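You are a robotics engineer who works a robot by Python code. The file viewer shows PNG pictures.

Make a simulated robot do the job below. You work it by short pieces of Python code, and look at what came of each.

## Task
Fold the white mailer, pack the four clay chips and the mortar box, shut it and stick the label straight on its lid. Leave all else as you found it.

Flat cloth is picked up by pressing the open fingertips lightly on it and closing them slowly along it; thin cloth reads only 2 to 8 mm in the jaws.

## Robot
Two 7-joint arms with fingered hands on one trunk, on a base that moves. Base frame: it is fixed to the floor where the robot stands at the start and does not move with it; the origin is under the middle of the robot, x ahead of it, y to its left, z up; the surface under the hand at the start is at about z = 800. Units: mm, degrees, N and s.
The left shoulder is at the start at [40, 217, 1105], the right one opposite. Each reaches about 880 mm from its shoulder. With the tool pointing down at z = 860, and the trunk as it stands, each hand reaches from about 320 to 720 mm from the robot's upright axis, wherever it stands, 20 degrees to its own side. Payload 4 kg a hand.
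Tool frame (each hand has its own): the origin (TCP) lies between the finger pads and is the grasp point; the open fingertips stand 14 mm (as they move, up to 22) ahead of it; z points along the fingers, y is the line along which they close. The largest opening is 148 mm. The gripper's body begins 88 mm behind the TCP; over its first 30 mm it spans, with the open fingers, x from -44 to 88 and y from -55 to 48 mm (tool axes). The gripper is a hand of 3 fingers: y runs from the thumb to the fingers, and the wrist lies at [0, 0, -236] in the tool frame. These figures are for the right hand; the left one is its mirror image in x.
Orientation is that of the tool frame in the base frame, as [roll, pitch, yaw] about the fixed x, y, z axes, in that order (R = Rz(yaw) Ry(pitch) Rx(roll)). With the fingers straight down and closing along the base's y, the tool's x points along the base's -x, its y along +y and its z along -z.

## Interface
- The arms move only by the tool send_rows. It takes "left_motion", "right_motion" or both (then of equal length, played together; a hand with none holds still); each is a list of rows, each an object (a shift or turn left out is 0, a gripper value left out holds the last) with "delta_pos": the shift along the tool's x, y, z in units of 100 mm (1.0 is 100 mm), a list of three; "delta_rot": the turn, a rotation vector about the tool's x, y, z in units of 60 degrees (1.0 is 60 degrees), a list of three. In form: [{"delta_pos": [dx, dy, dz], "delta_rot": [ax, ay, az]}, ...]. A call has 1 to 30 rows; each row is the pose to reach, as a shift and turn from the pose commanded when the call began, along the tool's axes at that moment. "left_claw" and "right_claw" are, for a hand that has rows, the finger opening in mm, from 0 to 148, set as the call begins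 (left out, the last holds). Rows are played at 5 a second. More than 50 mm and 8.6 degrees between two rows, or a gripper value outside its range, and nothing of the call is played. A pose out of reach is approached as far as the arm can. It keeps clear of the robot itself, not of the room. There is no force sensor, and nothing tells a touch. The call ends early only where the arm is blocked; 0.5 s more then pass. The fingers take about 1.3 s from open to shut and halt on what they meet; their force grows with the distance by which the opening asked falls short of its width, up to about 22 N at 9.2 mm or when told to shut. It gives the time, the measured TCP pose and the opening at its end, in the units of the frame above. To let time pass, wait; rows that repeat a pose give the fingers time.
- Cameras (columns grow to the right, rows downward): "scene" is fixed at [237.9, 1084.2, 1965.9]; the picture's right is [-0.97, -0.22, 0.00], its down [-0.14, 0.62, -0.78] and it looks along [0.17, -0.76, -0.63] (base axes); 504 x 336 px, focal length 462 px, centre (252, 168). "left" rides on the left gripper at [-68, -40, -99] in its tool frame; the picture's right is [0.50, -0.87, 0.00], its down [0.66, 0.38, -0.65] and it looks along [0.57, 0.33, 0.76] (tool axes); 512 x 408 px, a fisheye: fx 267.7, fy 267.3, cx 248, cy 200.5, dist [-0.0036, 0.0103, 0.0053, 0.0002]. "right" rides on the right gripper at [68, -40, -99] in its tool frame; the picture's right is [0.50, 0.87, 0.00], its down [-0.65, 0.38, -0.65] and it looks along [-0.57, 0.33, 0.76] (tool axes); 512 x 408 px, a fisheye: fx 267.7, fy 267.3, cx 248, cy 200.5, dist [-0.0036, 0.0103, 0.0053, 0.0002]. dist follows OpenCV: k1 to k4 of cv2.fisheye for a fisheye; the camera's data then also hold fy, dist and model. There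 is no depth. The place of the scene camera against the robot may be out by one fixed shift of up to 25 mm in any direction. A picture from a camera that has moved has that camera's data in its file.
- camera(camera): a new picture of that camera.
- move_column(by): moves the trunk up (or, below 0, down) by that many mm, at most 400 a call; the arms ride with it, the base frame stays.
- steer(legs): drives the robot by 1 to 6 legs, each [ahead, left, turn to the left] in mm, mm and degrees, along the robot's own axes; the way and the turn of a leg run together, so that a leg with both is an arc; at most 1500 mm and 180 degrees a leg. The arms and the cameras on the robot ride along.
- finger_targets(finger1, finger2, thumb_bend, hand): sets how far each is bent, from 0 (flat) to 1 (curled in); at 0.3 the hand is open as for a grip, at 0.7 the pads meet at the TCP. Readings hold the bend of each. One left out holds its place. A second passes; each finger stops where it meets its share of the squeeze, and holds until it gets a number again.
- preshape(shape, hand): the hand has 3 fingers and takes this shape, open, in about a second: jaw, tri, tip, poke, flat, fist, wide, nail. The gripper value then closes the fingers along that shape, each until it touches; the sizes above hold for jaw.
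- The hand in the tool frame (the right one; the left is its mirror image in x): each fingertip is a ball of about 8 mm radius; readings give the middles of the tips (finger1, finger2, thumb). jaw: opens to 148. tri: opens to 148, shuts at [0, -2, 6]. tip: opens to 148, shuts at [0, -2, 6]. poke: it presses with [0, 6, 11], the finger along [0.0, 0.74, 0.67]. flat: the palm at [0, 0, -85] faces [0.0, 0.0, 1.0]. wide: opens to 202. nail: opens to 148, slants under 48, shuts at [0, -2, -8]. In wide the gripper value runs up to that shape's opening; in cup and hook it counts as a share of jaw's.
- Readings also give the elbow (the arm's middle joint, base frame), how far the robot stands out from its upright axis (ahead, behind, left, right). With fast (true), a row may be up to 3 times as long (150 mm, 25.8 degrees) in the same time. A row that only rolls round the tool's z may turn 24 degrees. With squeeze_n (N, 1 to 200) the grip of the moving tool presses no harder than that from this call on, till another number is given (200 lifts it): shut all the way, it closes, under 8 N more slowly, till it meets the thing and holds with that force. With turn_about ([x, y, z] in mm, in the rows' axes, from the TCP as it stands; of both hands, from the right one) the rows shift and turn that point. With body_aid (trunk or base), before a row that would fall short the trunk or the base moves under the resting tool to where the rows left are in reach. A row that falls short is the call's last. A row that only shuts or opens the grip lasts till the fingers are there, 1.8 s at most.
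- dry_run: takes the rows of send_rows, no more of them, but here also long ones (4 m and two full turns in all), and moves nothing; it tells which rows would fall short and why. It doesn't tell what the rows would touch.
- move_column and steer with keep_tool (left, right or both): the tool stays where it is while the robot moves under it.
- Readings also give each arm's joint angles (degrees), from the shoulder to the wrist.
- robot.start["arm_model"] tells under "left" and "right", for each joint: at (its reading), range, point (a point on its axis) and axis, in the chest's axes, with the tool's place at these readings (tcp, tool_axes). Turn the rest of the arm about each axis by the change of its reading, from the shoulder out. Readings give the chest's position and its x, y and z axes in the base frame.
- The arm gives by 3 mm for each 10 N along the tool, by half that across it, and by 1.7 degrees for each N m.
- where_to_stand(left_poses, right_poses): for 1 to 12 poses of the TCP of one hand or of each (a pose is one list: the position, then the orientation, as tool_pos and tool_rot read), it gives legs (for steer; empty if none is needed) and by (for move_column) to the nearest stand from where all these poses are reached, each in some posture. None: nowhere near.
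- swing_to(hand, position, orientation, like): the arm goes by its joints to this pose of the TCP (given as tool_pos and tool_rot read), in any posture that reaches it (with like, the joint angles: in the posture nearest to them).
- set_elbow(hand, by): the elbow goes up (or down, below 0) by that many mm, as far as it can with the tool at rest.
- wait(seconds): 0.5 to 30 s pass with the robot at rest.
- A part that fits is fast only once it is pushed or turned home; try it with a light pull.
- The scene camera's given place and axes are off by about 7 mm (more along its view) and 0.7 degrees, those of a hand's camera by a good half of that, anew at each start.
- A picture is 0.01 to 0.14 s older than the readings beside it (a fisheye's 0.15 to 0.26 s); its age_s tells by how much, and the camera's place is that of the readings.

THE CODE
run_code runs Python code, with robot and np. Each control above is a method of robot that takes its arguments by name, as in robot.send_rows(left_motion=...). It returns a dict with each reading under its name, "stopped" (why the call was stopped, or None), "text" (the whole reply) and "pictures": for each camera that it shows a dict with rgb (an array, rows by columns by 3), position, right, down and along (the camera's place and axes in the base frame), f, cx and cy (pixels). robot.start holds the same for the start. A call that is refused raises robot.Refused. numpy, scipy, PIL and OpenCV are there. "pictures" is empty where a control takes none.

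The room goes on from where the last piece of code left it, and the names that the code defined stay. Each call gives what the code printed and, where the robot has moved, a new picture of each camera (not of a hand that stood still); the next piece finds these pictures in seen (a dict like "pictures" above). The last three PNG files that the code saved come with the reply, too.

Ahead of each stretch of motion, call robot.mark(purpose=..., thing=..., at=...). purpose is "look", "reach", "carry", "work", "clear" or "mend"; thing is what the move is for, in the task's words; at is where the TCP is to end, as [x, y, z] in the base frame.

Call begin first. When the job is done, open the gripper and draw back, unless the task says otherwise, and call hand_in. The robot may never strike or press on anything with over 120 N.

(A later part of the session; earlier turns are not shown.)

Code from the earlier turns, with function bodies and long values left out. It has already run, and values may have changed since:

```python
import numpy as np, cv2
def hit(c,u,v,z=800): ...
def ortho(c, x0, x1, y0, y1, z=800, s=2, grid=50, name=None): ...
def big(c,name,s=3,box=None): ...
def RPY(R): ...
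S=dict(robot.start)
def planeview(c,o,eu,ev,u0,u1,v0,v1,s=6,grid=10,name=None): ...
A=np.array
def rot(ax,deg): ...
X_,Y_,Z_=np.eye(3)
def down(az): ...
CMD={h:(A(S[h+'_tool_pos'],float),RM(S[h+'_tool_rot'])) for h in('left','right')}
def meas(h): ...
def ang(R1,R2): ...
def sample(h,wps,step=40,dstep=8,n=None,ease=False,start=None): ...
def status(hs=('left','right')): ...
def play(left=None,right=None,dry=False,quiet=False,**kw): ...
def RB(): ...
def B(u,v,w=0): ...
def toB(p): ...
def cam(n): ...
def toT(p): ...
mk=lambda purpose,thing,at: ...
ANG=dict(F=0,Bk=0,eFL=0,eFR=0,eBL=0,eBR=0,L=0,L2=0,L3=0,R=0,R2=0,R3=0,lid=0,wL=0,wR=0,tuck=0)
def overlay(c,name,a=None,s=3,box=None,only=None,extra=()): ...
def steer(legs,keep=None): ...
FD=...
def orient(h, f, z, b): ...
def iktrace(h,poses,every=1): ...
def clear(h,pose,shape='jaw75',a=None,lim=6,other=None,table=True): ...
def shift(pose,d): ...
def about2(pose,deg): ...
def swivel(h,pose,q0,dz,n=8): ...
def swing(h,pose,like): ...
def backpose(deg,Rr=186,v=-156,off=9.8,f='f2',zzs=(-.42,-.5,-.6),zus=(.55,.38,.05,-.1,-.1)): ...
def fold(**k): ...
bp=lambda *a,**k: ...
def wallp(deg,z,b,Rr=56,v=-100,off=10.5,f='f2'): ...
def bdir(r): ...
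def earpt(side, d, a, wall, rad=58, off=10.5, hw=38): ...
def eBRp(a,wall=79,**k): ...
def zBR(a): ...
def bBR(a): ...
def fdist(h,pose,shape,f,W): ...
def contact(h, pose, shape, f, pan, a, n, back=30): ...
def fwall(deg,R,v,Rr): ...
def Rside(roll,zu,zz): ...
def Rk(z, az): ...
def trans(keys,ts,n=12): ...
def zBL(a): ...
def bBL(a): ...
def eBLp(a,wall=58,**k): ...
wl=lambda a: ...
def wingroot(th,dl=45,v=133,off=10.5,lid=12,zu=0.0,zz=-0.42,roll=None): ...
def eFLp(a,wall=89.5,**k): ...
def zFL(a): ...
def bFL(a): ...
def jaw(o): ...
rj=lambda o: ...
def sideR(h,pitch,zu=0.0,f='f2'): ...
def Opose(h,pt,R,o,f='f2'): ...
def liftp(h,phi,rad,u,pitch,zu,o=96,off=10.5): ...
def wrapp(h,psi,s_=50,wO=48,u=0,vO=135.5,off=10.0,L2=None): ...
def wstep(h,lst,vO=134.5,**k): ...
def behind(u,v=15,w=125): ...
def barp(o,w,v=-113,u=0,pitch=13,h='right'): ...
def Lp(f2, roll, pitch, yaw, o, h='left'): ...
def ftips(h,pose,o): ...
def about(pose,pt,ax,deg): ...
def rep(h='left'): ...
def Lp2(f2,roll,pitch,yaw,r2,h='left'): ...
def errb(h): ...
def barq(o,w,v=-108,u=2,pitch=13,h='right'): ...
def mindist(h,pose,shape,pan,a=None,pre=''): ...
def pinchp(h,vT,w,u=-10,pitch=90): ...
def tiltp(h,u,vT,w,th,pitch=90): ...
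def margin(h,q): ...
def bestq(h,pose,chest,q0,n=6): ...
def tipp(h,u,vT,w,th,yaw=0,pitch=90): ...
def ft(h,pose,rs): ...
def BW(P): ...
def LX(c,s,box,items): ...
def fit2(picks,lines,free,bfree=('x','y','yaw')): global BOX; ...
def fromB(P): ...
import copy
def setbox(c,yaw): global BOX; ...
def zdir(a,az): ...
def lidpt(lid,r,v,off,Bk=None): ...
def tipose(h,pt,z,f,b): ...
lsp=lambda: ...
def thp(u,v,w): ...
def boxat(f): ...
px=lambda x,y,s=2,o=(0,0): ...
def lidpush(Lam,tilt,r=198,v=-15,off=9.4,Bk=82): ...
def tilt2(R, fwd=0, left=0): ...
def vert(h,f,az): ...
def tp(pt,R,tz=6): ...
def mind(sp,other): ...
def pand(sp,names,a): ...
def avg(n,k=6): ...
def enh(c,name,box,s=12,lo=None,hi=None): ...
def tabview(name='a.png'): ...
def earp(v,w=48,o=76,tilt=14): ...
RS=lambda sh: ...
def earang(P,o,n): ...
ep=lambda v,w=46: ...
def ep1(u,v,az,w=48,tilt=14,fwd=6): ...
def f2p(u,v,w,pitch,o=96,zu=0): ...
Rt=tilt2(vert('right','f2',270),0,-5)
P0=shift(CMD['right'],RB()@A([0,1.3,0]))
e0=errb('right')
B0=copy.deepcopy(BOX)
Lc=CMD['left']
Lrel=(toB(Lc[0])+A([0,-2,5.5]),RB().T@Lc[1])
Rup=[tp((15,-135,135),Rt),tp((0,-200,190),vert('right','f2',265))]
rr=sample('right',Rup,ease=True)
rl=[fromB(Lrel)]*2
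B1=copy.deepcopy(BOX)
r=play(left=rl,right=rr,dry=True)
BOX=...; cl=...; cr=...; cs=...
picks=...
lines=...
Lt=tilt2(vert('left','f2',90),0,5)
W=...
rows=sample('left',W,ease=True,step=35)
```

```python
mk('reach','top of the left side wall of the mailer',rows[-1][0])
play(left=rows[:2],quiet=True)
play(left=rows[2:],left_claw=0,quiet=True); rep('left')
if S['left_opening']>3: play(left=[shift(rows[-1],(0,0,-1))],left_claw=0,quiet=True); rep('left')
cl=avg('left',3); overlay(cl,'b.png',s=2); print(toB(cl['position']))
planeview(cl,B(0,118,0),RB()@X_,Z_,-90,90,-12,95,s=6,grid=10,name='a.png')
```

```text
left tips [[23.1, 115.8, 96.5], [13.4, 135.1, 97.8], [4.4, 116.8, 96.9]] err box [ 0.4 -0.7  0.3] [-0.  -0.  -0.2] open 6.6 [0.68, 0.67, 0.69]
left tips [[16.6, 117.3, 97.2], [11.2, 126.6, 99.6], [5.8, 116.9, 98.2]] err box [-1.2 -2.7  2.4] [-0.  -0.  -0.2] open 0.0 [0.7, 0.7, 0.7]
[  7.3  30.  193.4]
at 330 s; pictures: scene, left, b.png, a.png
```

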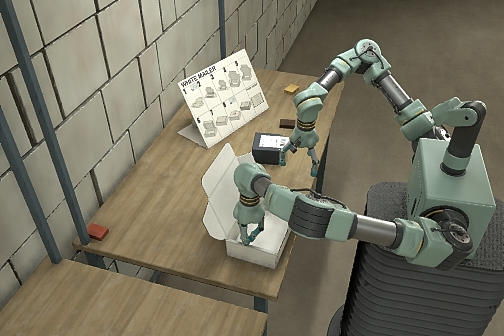

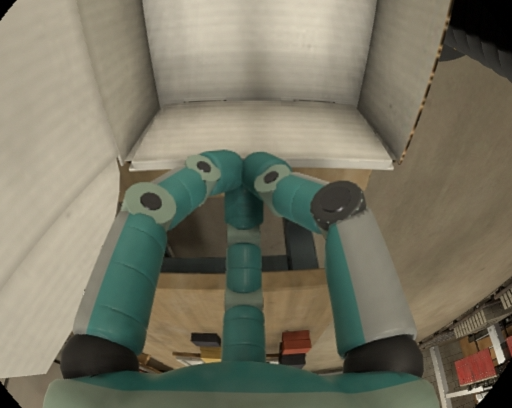

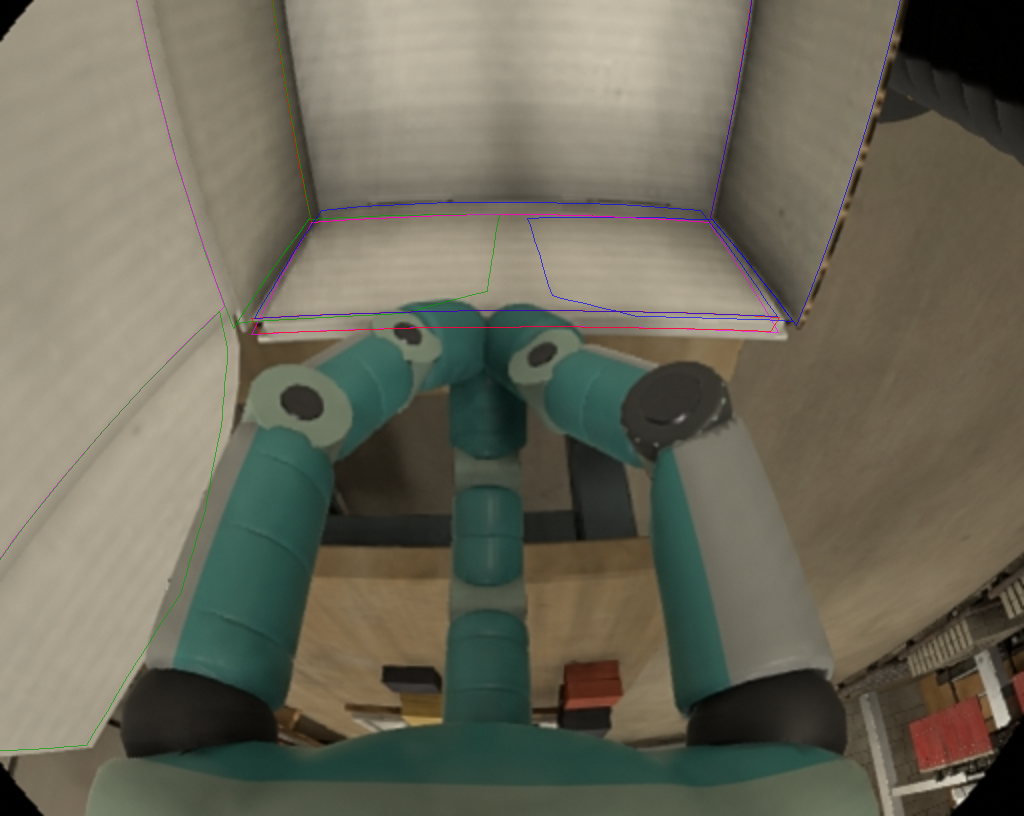

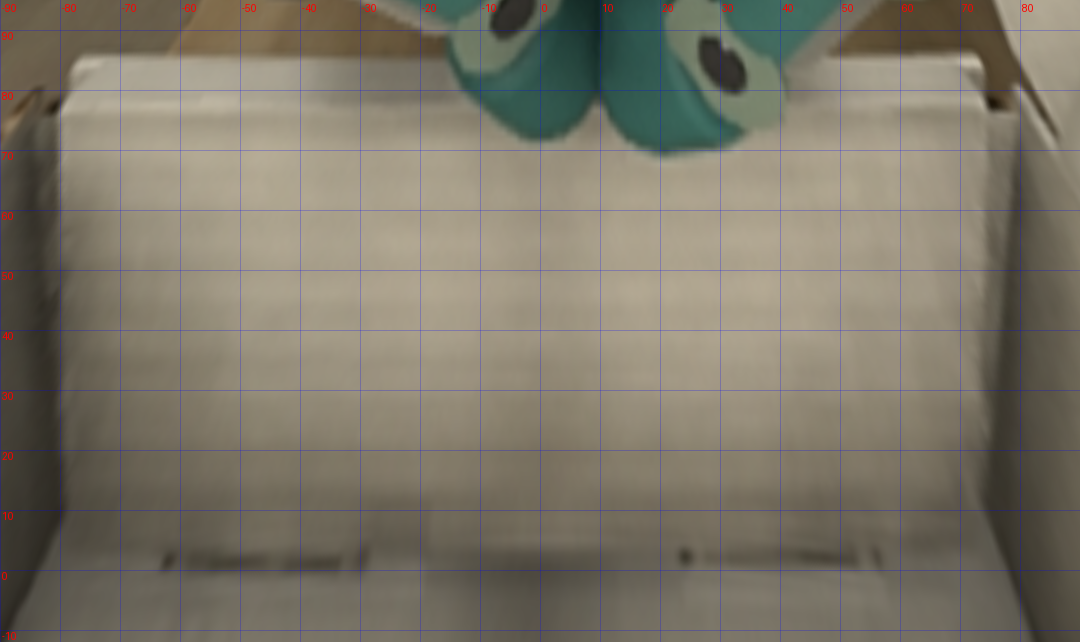

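```python
setbox(B(-3,1,0),BOX['yaw'])
P0=shift(CMD['left'],RB()@A([0,1.6,0])); e0=errb('left')
mk('work','top of the left side wall: press the tabs home',shift(P0,(0,0,-29))[0])
play(left=[shift(P0,(0,0,-d)) for d in (9,16,23,29)],quiet=True); rep('left'); print('F~',(errb('left')-e0)[2]*3.3)
cl=avg('left',3); planeview(cl,B(0,118,0),RB()@X_,Z_,-90,90,-12,95,s=6,grid=10,name='a.png')
```

```text
left tips [[21.7, 118.9, 84.2], [15.2, 127.4, 83.8], [10.9, 117.8, 82.7]] err box [ 0.8 -2.5 16. ] [ 0.1 -0.7 -0.3] open 0.0 [0.71, 0.71, 0.7]
F~ 44.880000000000074
at 331 s; pictures: scene, left, a.png
```

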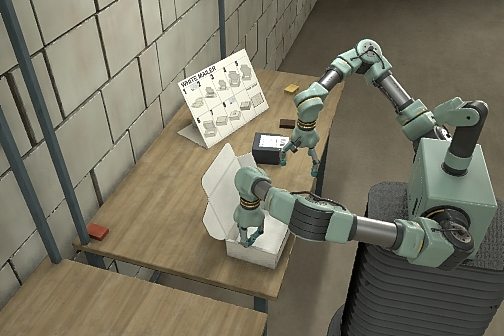

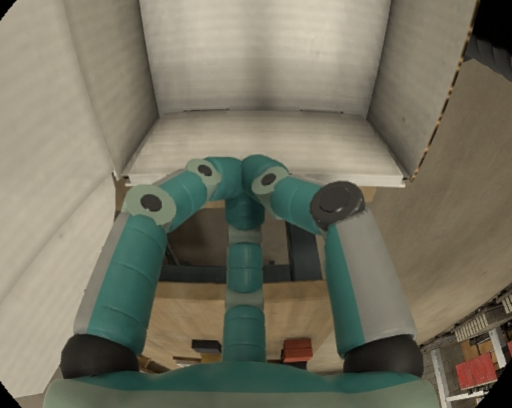

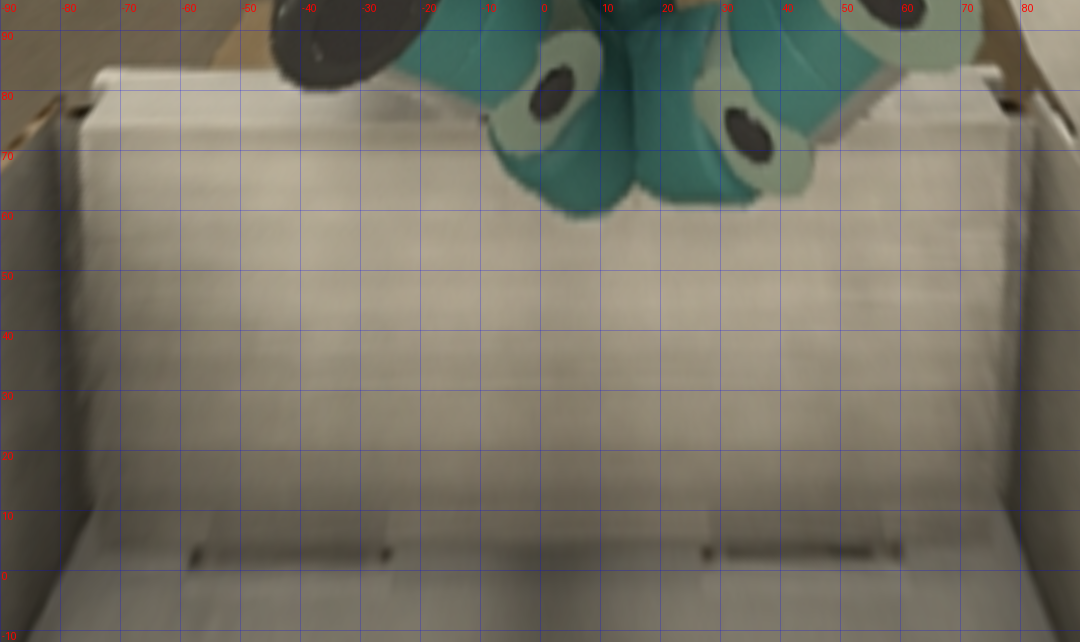

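```python
play(left=[shift(P0,(0,0,-d)) for d in (33,36)],quiet=True); rep('left'); print('F~',(errb('left')[2]-1)*3.3)
cl=avg('left',3); planeview(cl,B(0,118,0),RB()@X_,Z_,-90,90,-12,95,s=6,grid=10,name='a.png'); print(toB(cl['position']))
```

```text
left tips [[20.3, 117.3, 83.8], [14.7, 124.4, 84.9], [10.6, 115.2, 82.6]] err box [ 0.4 -5.1 22.9] [ 0.  -1.1 -0.3] open 0.0 [0.71, 0.71, 0.7]
F~ 72.34534497778353
[  9.7  27.5 178.6]
at 332 s; pictures: scene, a.png
```

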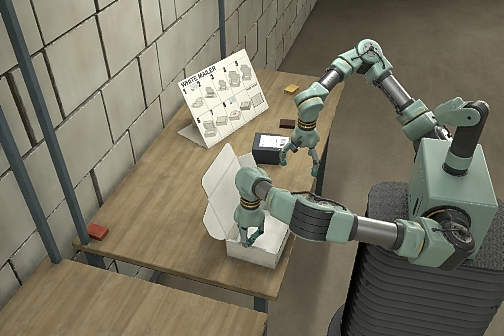

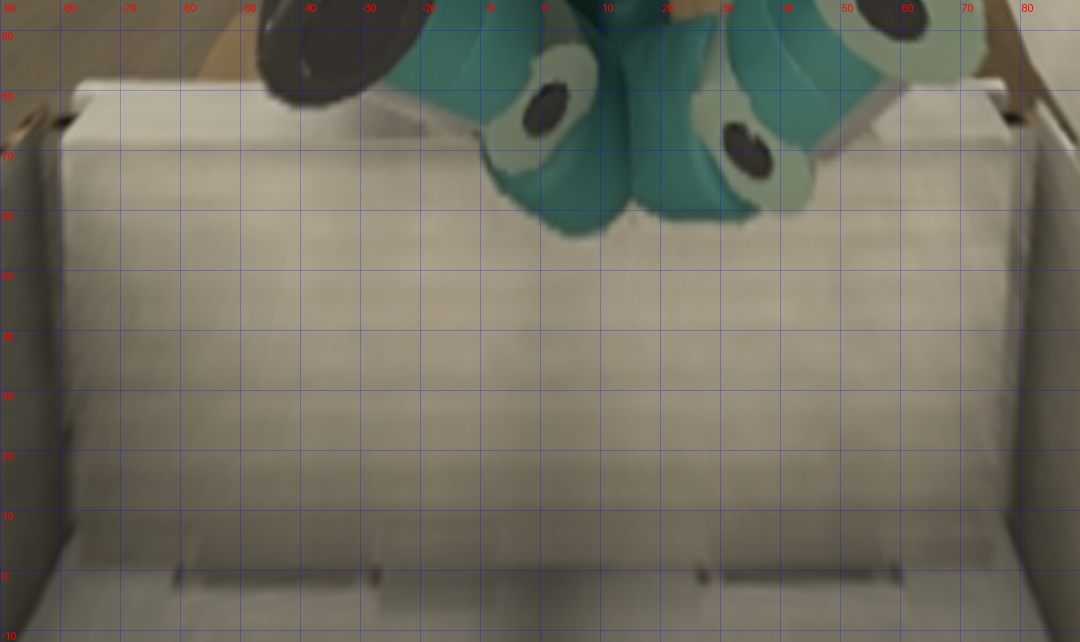

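```python
mk('clear','left side wall of the mailer',shift(P0,(0,0,4))[0])
play(left=[shift(P0,(0,0,-d)) for d in (18,-4)],quiet=True); rep('left')
cl=avg('left',3); planeview(cl,B(0,118,0),RB()@X_,Z_,-90,90,-12,95,s=6,grid=10,name='a.png'); print(toB(cl['position']))
cs=avg('scene',4); big(cs,'b.png',3); cr=avg('right',3); big(cr,'c.png',5,box=(280,170,512,408))
```

```text
left tips [[18.8, 118.8, 101.0], [14.0, 127.2, 102.5], [8.4, 118.0, 100.7]] err box [-1.6 -2.2  0.9] [-0.  -0.  -0.3] open 0.0 [0.71, 0.71, 0.7]
[  8.2  30.  197. ]
at 333 s; pictures: scene, left, a.png, b.png, c.png
```

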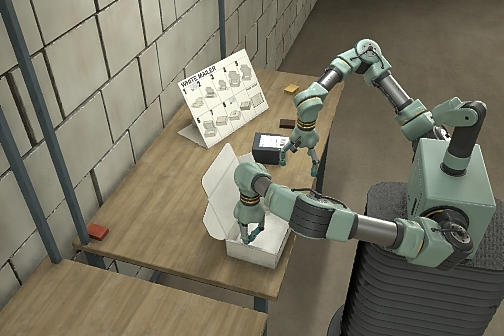

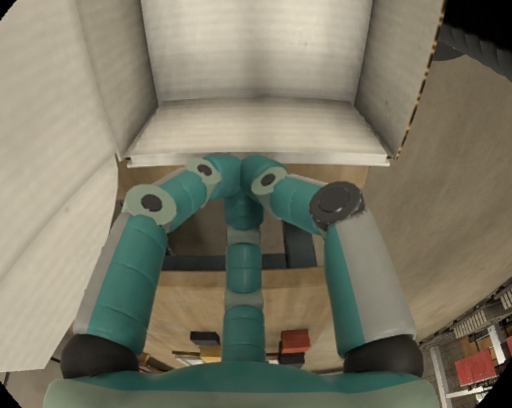

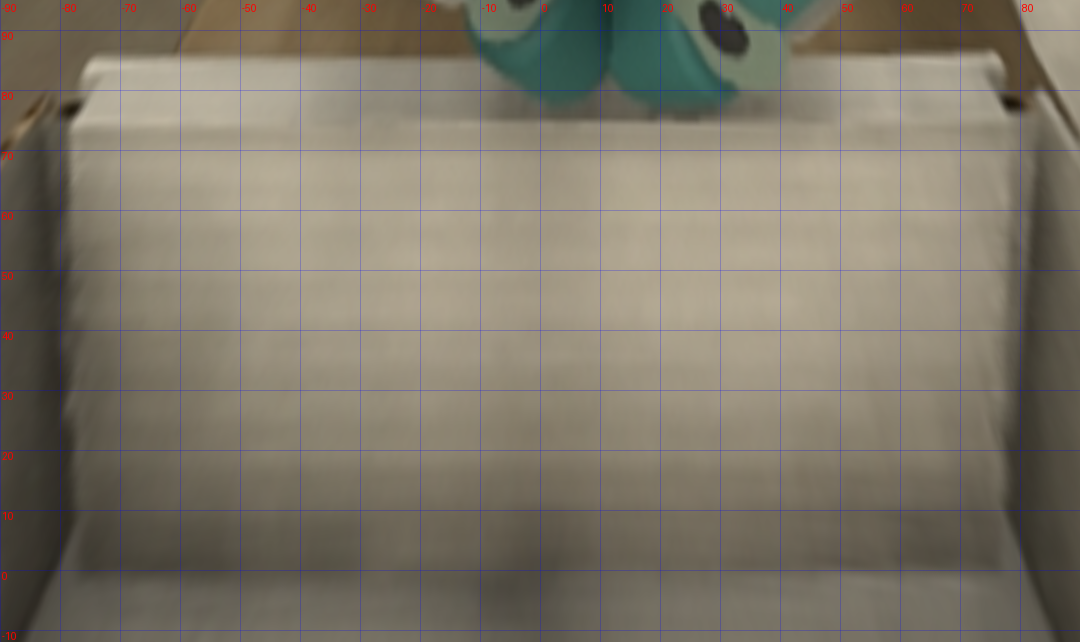

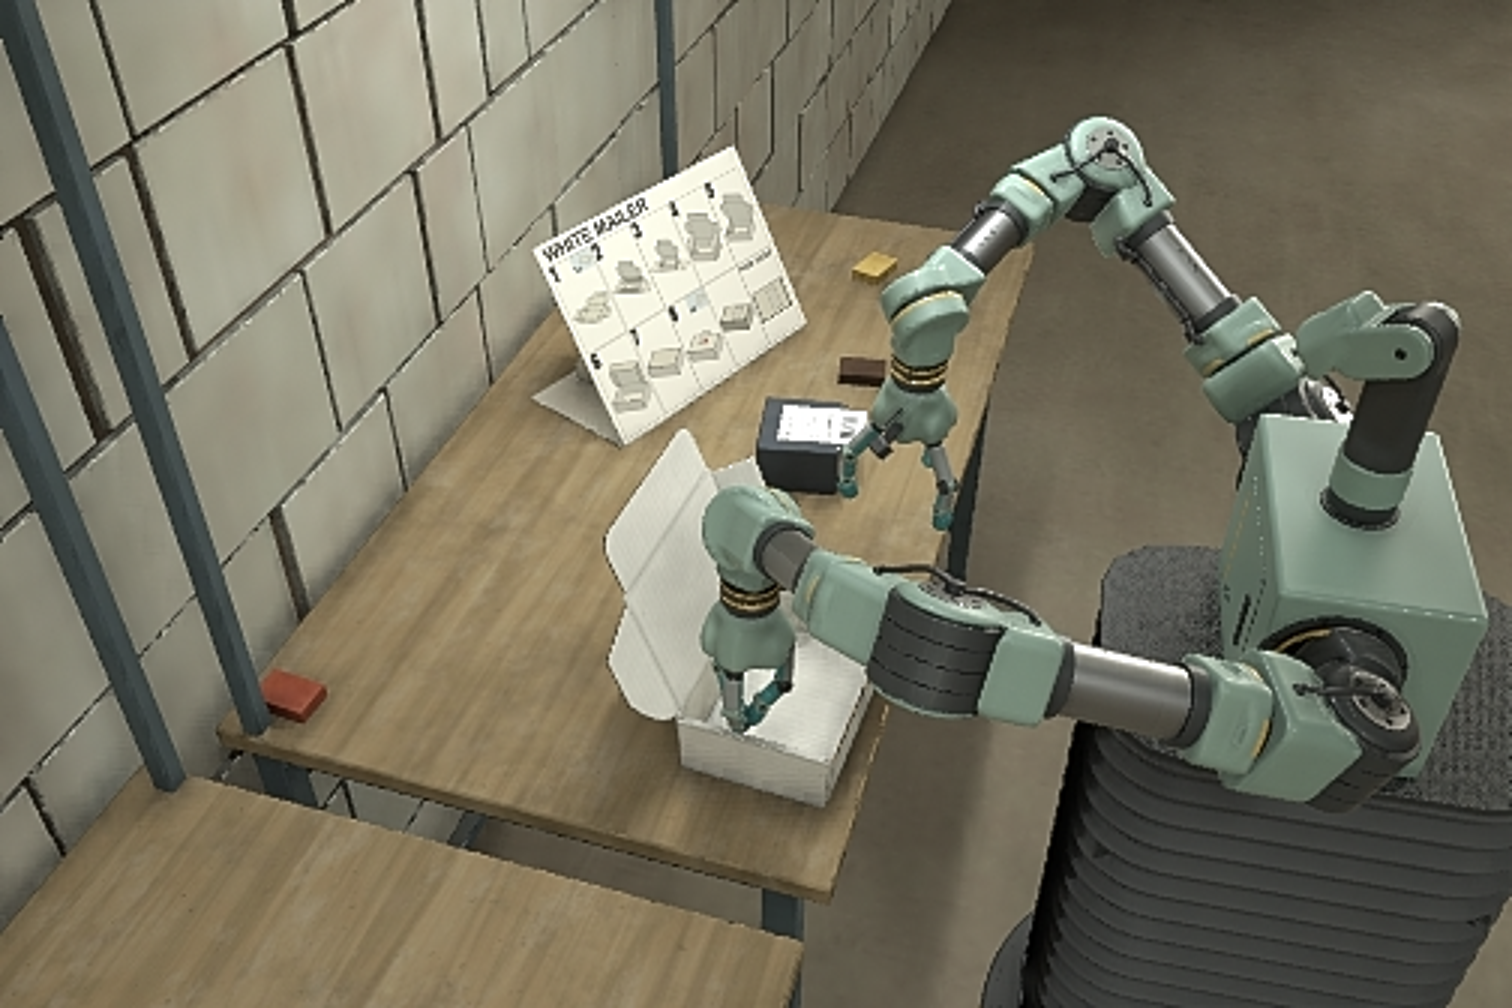

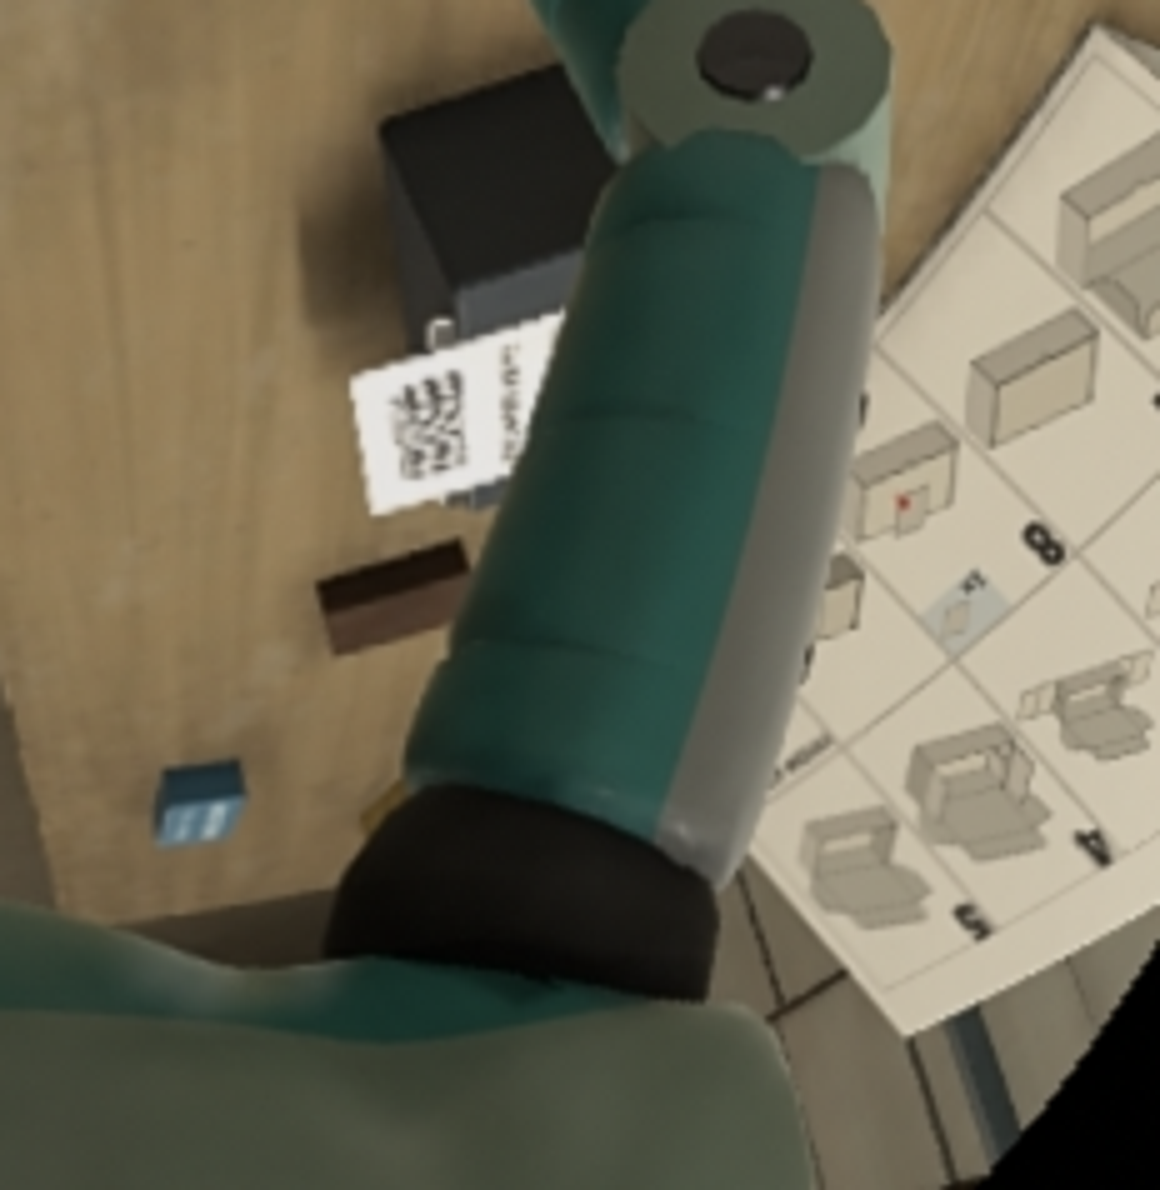

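```python
enh(cs,'a.png',(60,205,125,270),14)
ortho(cs,250,1150,-1250,400,z=799,s=1,grid=100,name='b.png') if False else None
im=ortho(cs,200,1150,-1250,350,z=799,s=1,grid=100); im.save('b.png')
big(cs,'c.png',5,box=(320,150,504,336))
```

```text
at 333 s; pictures: a.png, b.png, c.png
```

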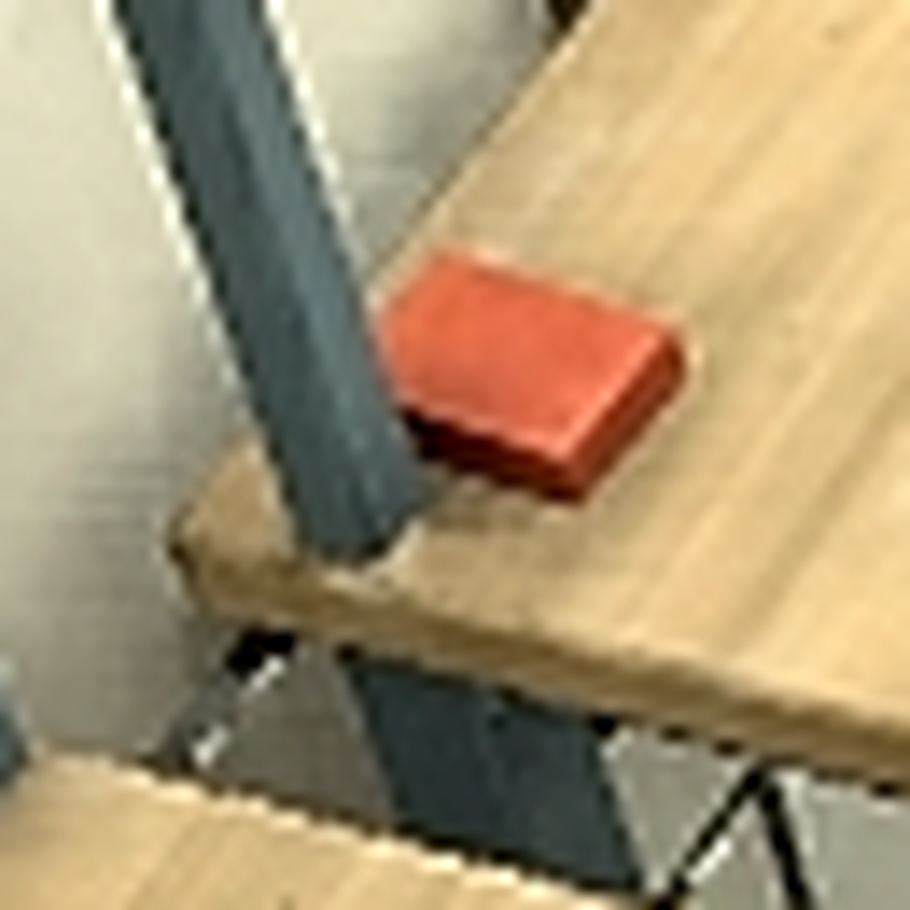

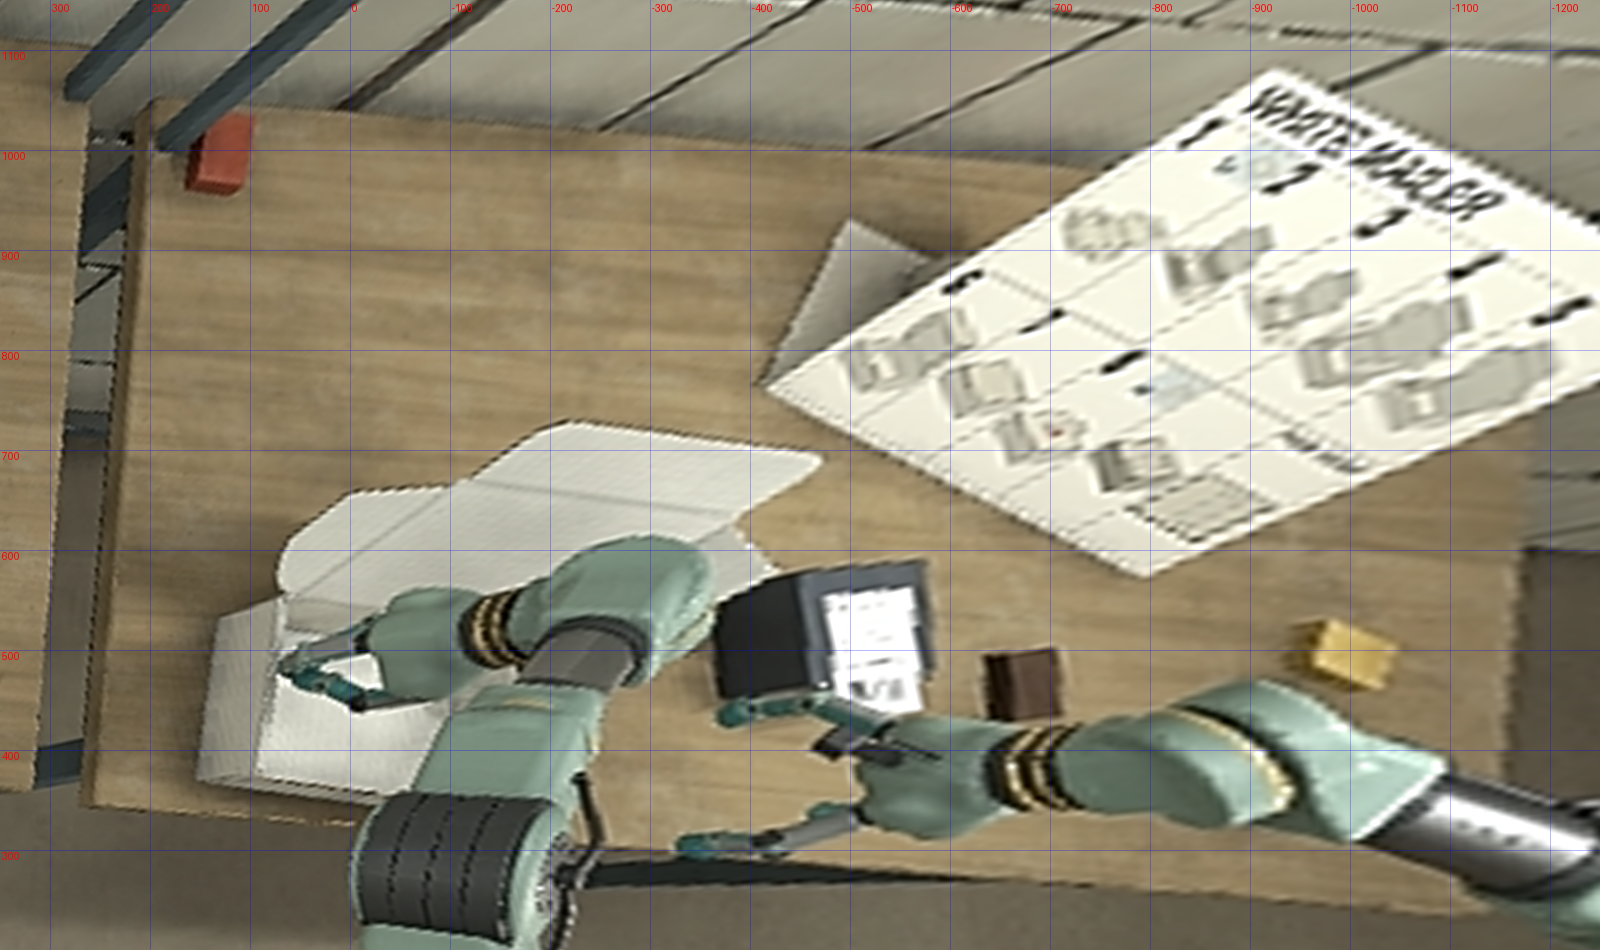

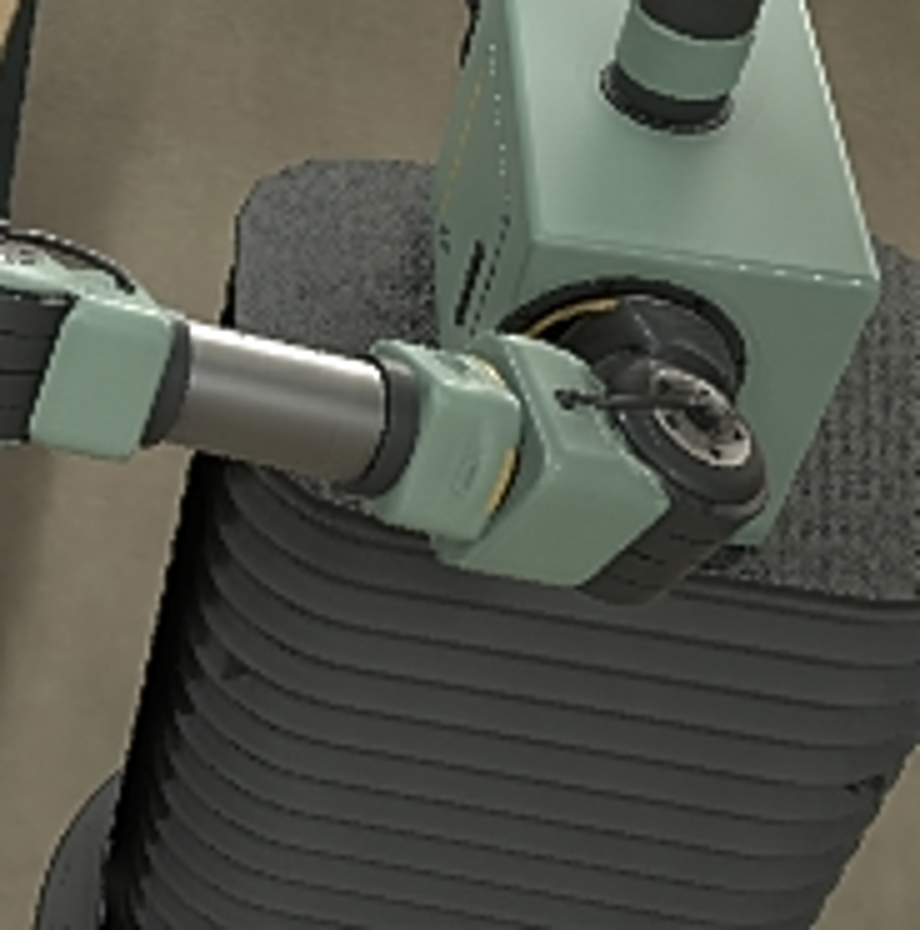

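```python
p5=lambda x,y: px(x,y,5,(320,150))
for z in (800,850,900,950):
    print(z,'far',hit(cs,*p5(400,163),z)[:2],'near',hit(cs,*p5(800,592),z)[:2],hit(cs,*p5(430,535),z)[:2],'front',hit(cs,*p5(238,290),z)[:2])
p14=lambda x,y: px(x,y,14,(60,205))
print('red top',[hit(cs,*p14(*p),820)[:2] for p in((445,250),(675,328),(565,458))],'bottom',[hit(cs,*p14(*p),799)[:2] for p in((690,370),(580,503),(420,455))])
print('post',[hit(cs,*p14(*p),799)[:2] for p in((297,545),(365,567),(428,490))],'corner',hit(cs,*p14(168,535),799)[:2], 'back edge',hit(cs,*p14(560,40),799)[:2])
for az in (0,90,180,270):
    R=orient('left','th',(0,0,-1),(np.cos(np.radians(az)),np.sin(np.radians(az)),0))
    r=robot.where_to_stand(left_poses=[[990,138,816]+[float(x) for x in RPY(R)]]); print(az,r['text'][:300])
```

```text
800 far [ -26.5 -363.2] near [-264.     9.5] [-36.7  12.9] front [  91.7 -192.2]
850 far [ -15.3 -301.4] near [-242.6   55.3] [-25.   58.6] front [  97.8 -137.8]
900 far [  -4.  -239.6] near [-221.2  101.2] [-13.4 104.3] front [104.  -83.3]
950 far [   7.2 -177.8] near [-199.8  147. ] [ -1.7 150. ] front [110.2 -28.8]
red top [array([1018.9,  111.9]), array([951.8, 123.8]), array([958.1, 168.5])] bottom [array([954.9, 118.5]), array([961. , 164.4]), array([1006. ,  158.6])]
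post [array([1020.7,  191.4]), array([1001.5,  194.2]), array([998.6, 168.5])] corner [1052.4  195.2] back edge [1040.5   18.5]
0 legs: None
by: None
90 legs: None
by: None
180 legs: None
by: None
270 legs: None
by: None
at 333 s; pictures: scene
```

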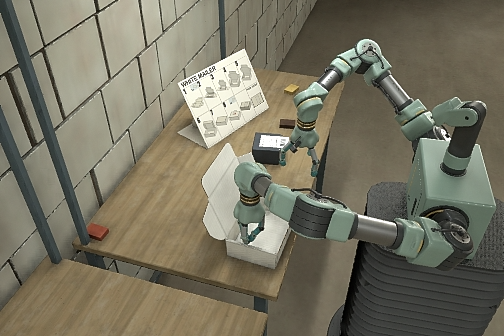

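```python
enh(cs,'a.png',(270,75,335,140),14)
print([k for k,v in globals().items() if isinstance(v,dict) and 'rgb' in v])
print(S['robot x, y, heading'],S['chest position'],S['stands out']); status()
```

```text
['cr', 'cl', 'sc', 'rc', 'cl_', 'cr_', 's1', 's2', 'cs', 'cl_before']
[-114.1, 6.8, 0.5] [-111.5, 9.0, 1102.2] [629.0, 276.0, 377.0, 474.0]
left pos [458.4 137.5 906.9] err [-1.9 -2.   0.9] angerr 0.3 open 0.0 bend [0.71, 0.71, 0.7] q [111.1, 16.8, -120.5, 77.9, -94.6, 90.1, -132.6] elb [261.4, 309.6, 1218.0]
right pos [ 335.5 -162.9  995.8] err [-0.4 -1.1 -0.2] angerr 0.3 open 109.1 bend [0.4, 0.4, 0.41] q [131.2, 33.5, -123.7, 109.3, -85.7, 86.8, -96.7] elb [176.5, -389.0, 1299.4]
at 333 s; pictures: a.png
```

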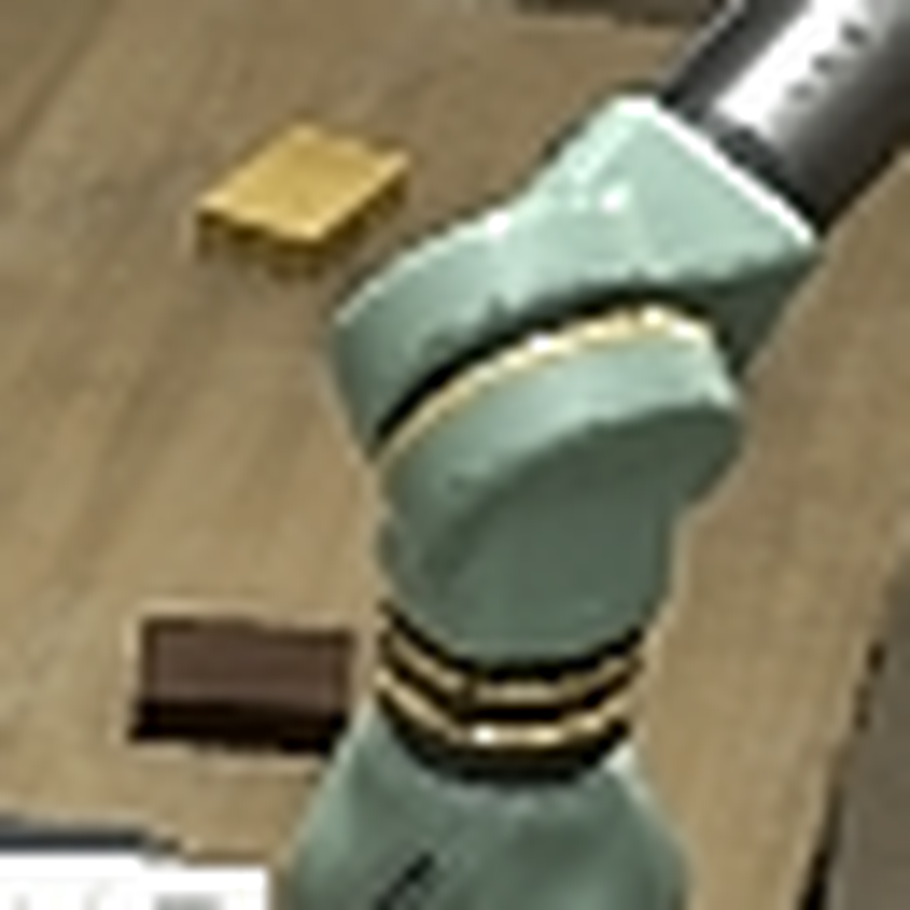

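```python
q14=lambda x,y: px(x,y,14,(270,75))
def rectfit(P):
    P=A(P)[:,:2]; c=P.mean(0); e1=(P[1]-P[0]+P[2]-P[3])/2; e2=(P[3]-P[0]+P[2]-P[1])/2
    if np.linalg.norm(e1)<np.linalg.norm(e2): e1,e2=e2,e1
    print('c',c,'L %.1f W %.1f az %.1f (short %.1f)'%(np.linalg.norm(e1),np.linalg.norm(e2),np.degrees(np.arctan2(e1[1],e1[0]))%180,(np.degrees(np.arctan2(e2[1],e2[0]))+90)%180)); return c
cY=rectfit([hit(cs,*q14(*p),820) for p in((300,120),(412,155),(305,243),(195,208))])
cB=rectfit([hit(cs,*q14(*p),820) for p in((142,615),(356,630),(348,717),(133,700))])
def vw(h,az,f='th'):  # vertical hand, finger f toward base azimuth az
    return RB().T@orient(h,f,(0,0,-1),(np.cos(np.radians(az)),np.sin(np.radians(az)),0))
def thaz(h):
    d=CMD[h][1]@FD[h]['th']; return np.degrees(np.arctan2(d[1],d[0]))
print('thumb az now',thaz('left'),thaz('right'))
```

```text
c [ 491.7 -968.1] L 76.5 W 45.8 az 69.1 (short 69.0)
c [ 461.8 -653.1] L 68.9 W 50.2 az 4.9 (short 6.1)
thumb az now -158.04719171300584 132.79927221917265
at 333 s; pictures: none, as the robot has not moved
```

```python
def vz(h,az): return down(az+180)   # thumb toward base azimuth az
print(ang(vz('left',thaz('left')),CMD['left'][1]))
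HL=(A([405,125,990.]),vz('left',185)); HR=(A([450,-275,1050.]),rot(Y_,-42)@vz('right',72))
rl=sample('left',[shift(CMD['left'],(-15,0,45)),HL],ease=True); rr=sample('right',[HR],ease=True)
rl=sample('left',[shift(CMD['left'],(-15,0,45)),HL],ease=True,n=len(rr))
for P in rr[::2]: print(clear('right',P,jaw(110),lim=25))
for P in rl[::2]: print(clear('left',P,jaw(100),lim=15))
for dy in (0,-100,-200,-300): print(dy,clear('left',shift(HL,(0,dy,0)),jaw(110),lim=30))
r=play(left=rl,right=rr,dry=True); iktrace('right',rr,4)
```

```text
5.00089237825458












0 
-100 
-200 
-300 
every row is in reach
left fingertips at the last pose, as now bent (base frame): [[408.0, 120.0, 986.0], [407.0, 130.0, 987.0], [399.0, 123.0, 985.0]]
right fingertips at the last pose, as now bent (base frame): [[487.0, -322.0, 1073.0], [409.0, -288.0, 1003.0], [470.0, -216.0, 1058.0]]
0 e0.0 [ 131.    35.1 -123.9  108.4  -86.5   85.4  -94.2] elb [ 173.  -394.2 1296.1] wr [ -67.5 -205.8  434.6]
4 e0.0 [ 133.9   45.9 -124.4  112.8  -97.9   75.7  -67.1] elb [ 133.7 -449.9 1279.8] wr [ -80.5 -271.8  442.2]
8 e0.0 [ 134.1   52.5 -124.3  116.5 -117.4   71.   -35.5] elb [ 111.5 -480.  1259.4] wr [ -92.9 -306.8  431.7]
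10 e0.0 [ 133.2   53.7 -124.1  117.1 -125.7   71.5  -24.1] elb [ 109.9 -484.8 1252.9] wr [ -94.  -311.7  425.1]
at 333 s; pictures: scene
```

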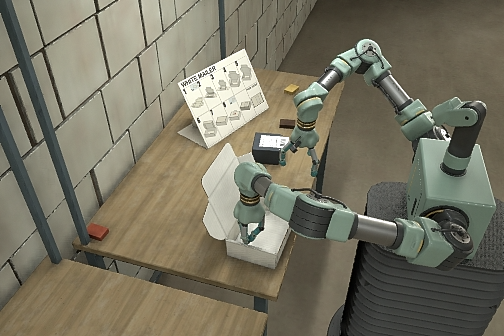

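```python
mk('reach','brown and yellow clay chips',[462,-653,812])
play(left=rl,right=rr,left_claw=105,quiet=True)
steer([[-7,-780,0]])
for h in CMD: CMD[h]=meas(h)
cl=cam('left'); cr=cam('right'); cs=cam('scene'); big(cl,'a.png',2); big(cr,'b.png',2)
```

```text
base [-119.  -756.1    0.4] None
left pos [ 400.3 -643.3  991.3] err [-0.  -4.6  1.3] angerr 0.2 open 102.6 bend [0.42, 0.42, 0.42] q [120.7, 22.7, -115.5, 89.6, -90.0, 94.5, -146.0] elb [226.0, -418.6, 1266.4]
right pos [  447.7 -1044.   1049.2] err [ 3.1 -5.2 -0.8] angerr 0.3 open 109.1 bend [0.4, 0.4, 0.41] q [135.0, 53.6, -125.3, 118.0, -125.1, 71.2, -23.4] elb [103.5, -1250.4, 1256.6]
at 340 s; pictures: scene, right, left, a.png, b.png
```

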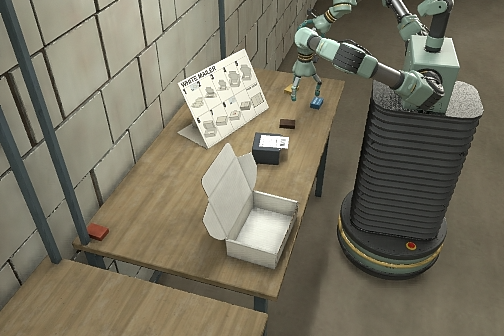

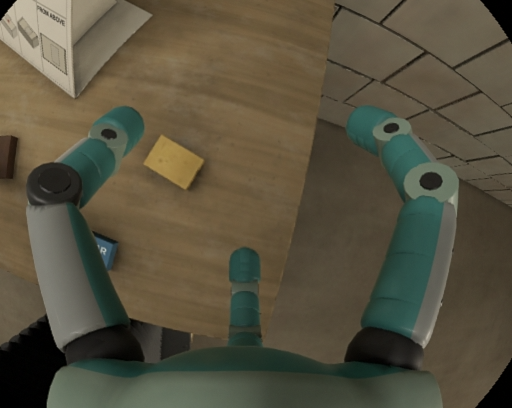

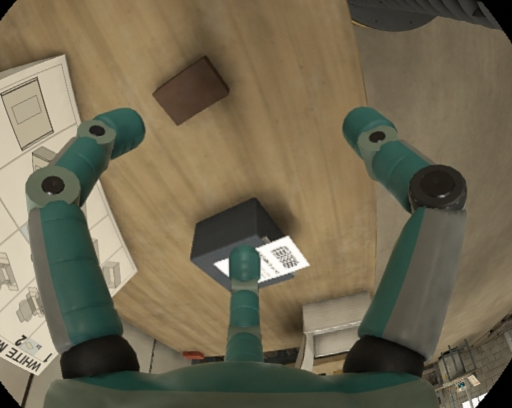

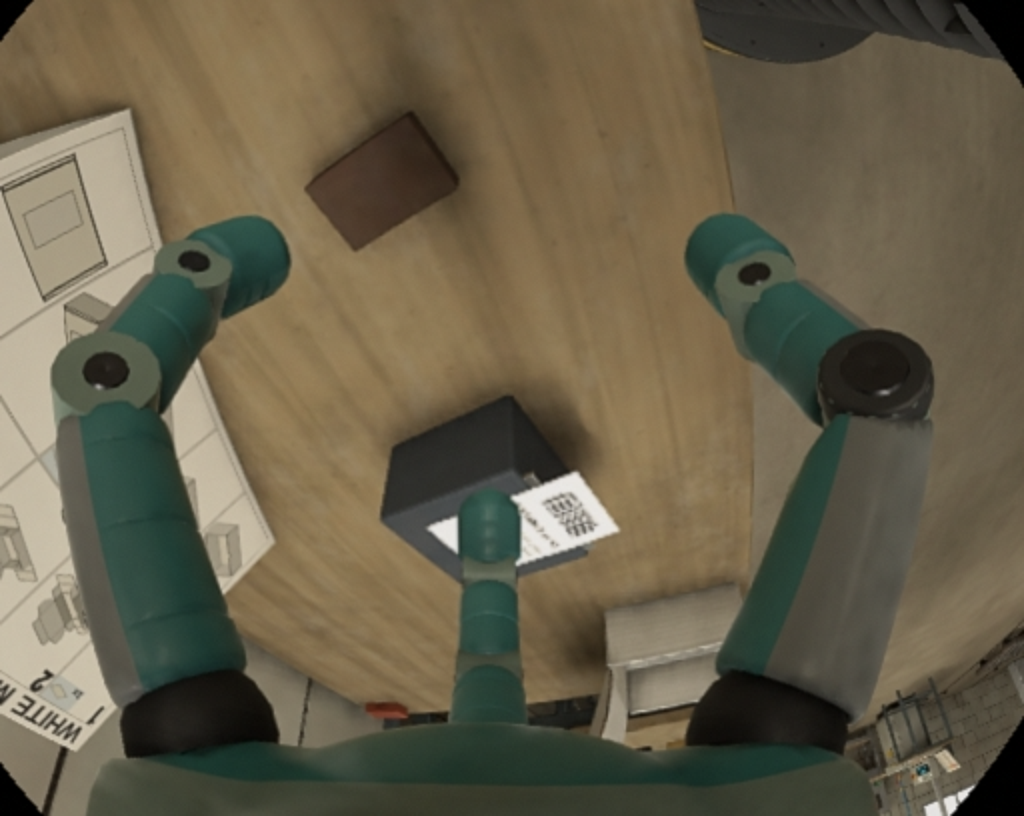

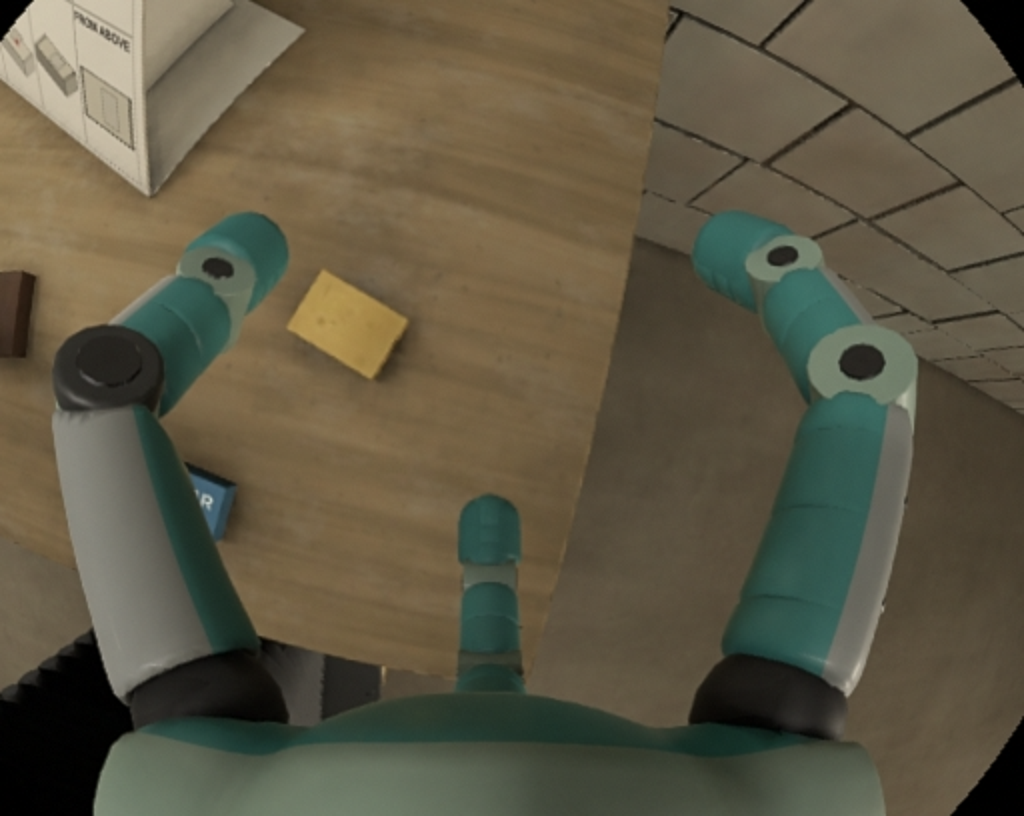

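```python
cr1=cr; cl1=cl; cs1=cs
HR2=(A([520,-1070,1080.]),rot(Y_,-74)@vz('right',80))
rr=sample('right',[HR2],ease=True)
r=play(right=rr,dry=True)
if 'every row is in reach' in r['text']:
    mk('look','fourth clay chip (behind the instruction stand)',HR2[0])
    play(right=rr); cr=avg('right',2); big(cr,'b.png',2)
    ortho(cr,450,1100,-1250,-550,z=799,s=1.4,grid=100,name='a.png')
```

```text
right hand would fall short: row 5, 6 (row 5: joint 5 at its end (1 is at the shoulder); short by 8.0 mm and 3.0 degrees; another posture of the arm reaches the last pose; with body_aid the robot looks for a place from which the rows are in reach)
right fingertips at the last pose, as now bent (base frame): [[538.0, -1109.0, 1125.0], [509.0, -1090.0, 1021.0], [528.0, -1007.0, 1089.0]]
at 340 s; pictures: scene
```

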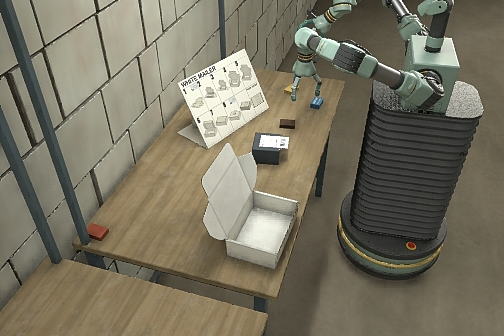

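```python
HR2=(A([590,-1060,1075.]),rot(Z_,14)@rot(Y_,-64)@vz('right',70))
rr=sample('right',[HR2],ease=True)
r=play(right=rr,dry=True)
if 'every row is in reach' in r['text']:
    mk('look','fourth clay chip (behind the instruction stand)',HR2[0])
    play(right=rr); cr=avg('right',2); big(cr,'b.png',2)
    ortho(cr,450,1100,-1250,-550,z=799,s=1.4,grid=100,name='a.png')
```

```text
every row is in reach
right fingertips at the last pose, as now bent (base frame): [[624.0, -1100.0, 1110.0], [571.0, -1075.0, 1017.0], [589.0, -998.0, 1092.0]]
["right joints allow a turn about the tool's z of: [260.0, -180.0]"]
right pos [  590.2 -1062.2  1073.7] err [ 0.2 -2.2 -1.3] angerr 0.4 open 109.1 bend [0.4, 0.4, 0.41] q [117.2, 54.3, -116.5, 94.4, -126.7, 34.7, -29.9] elb [139.8, -1251.7, 1194.4]
at 342 s; pictures: scene, right, b.png, a.png
```

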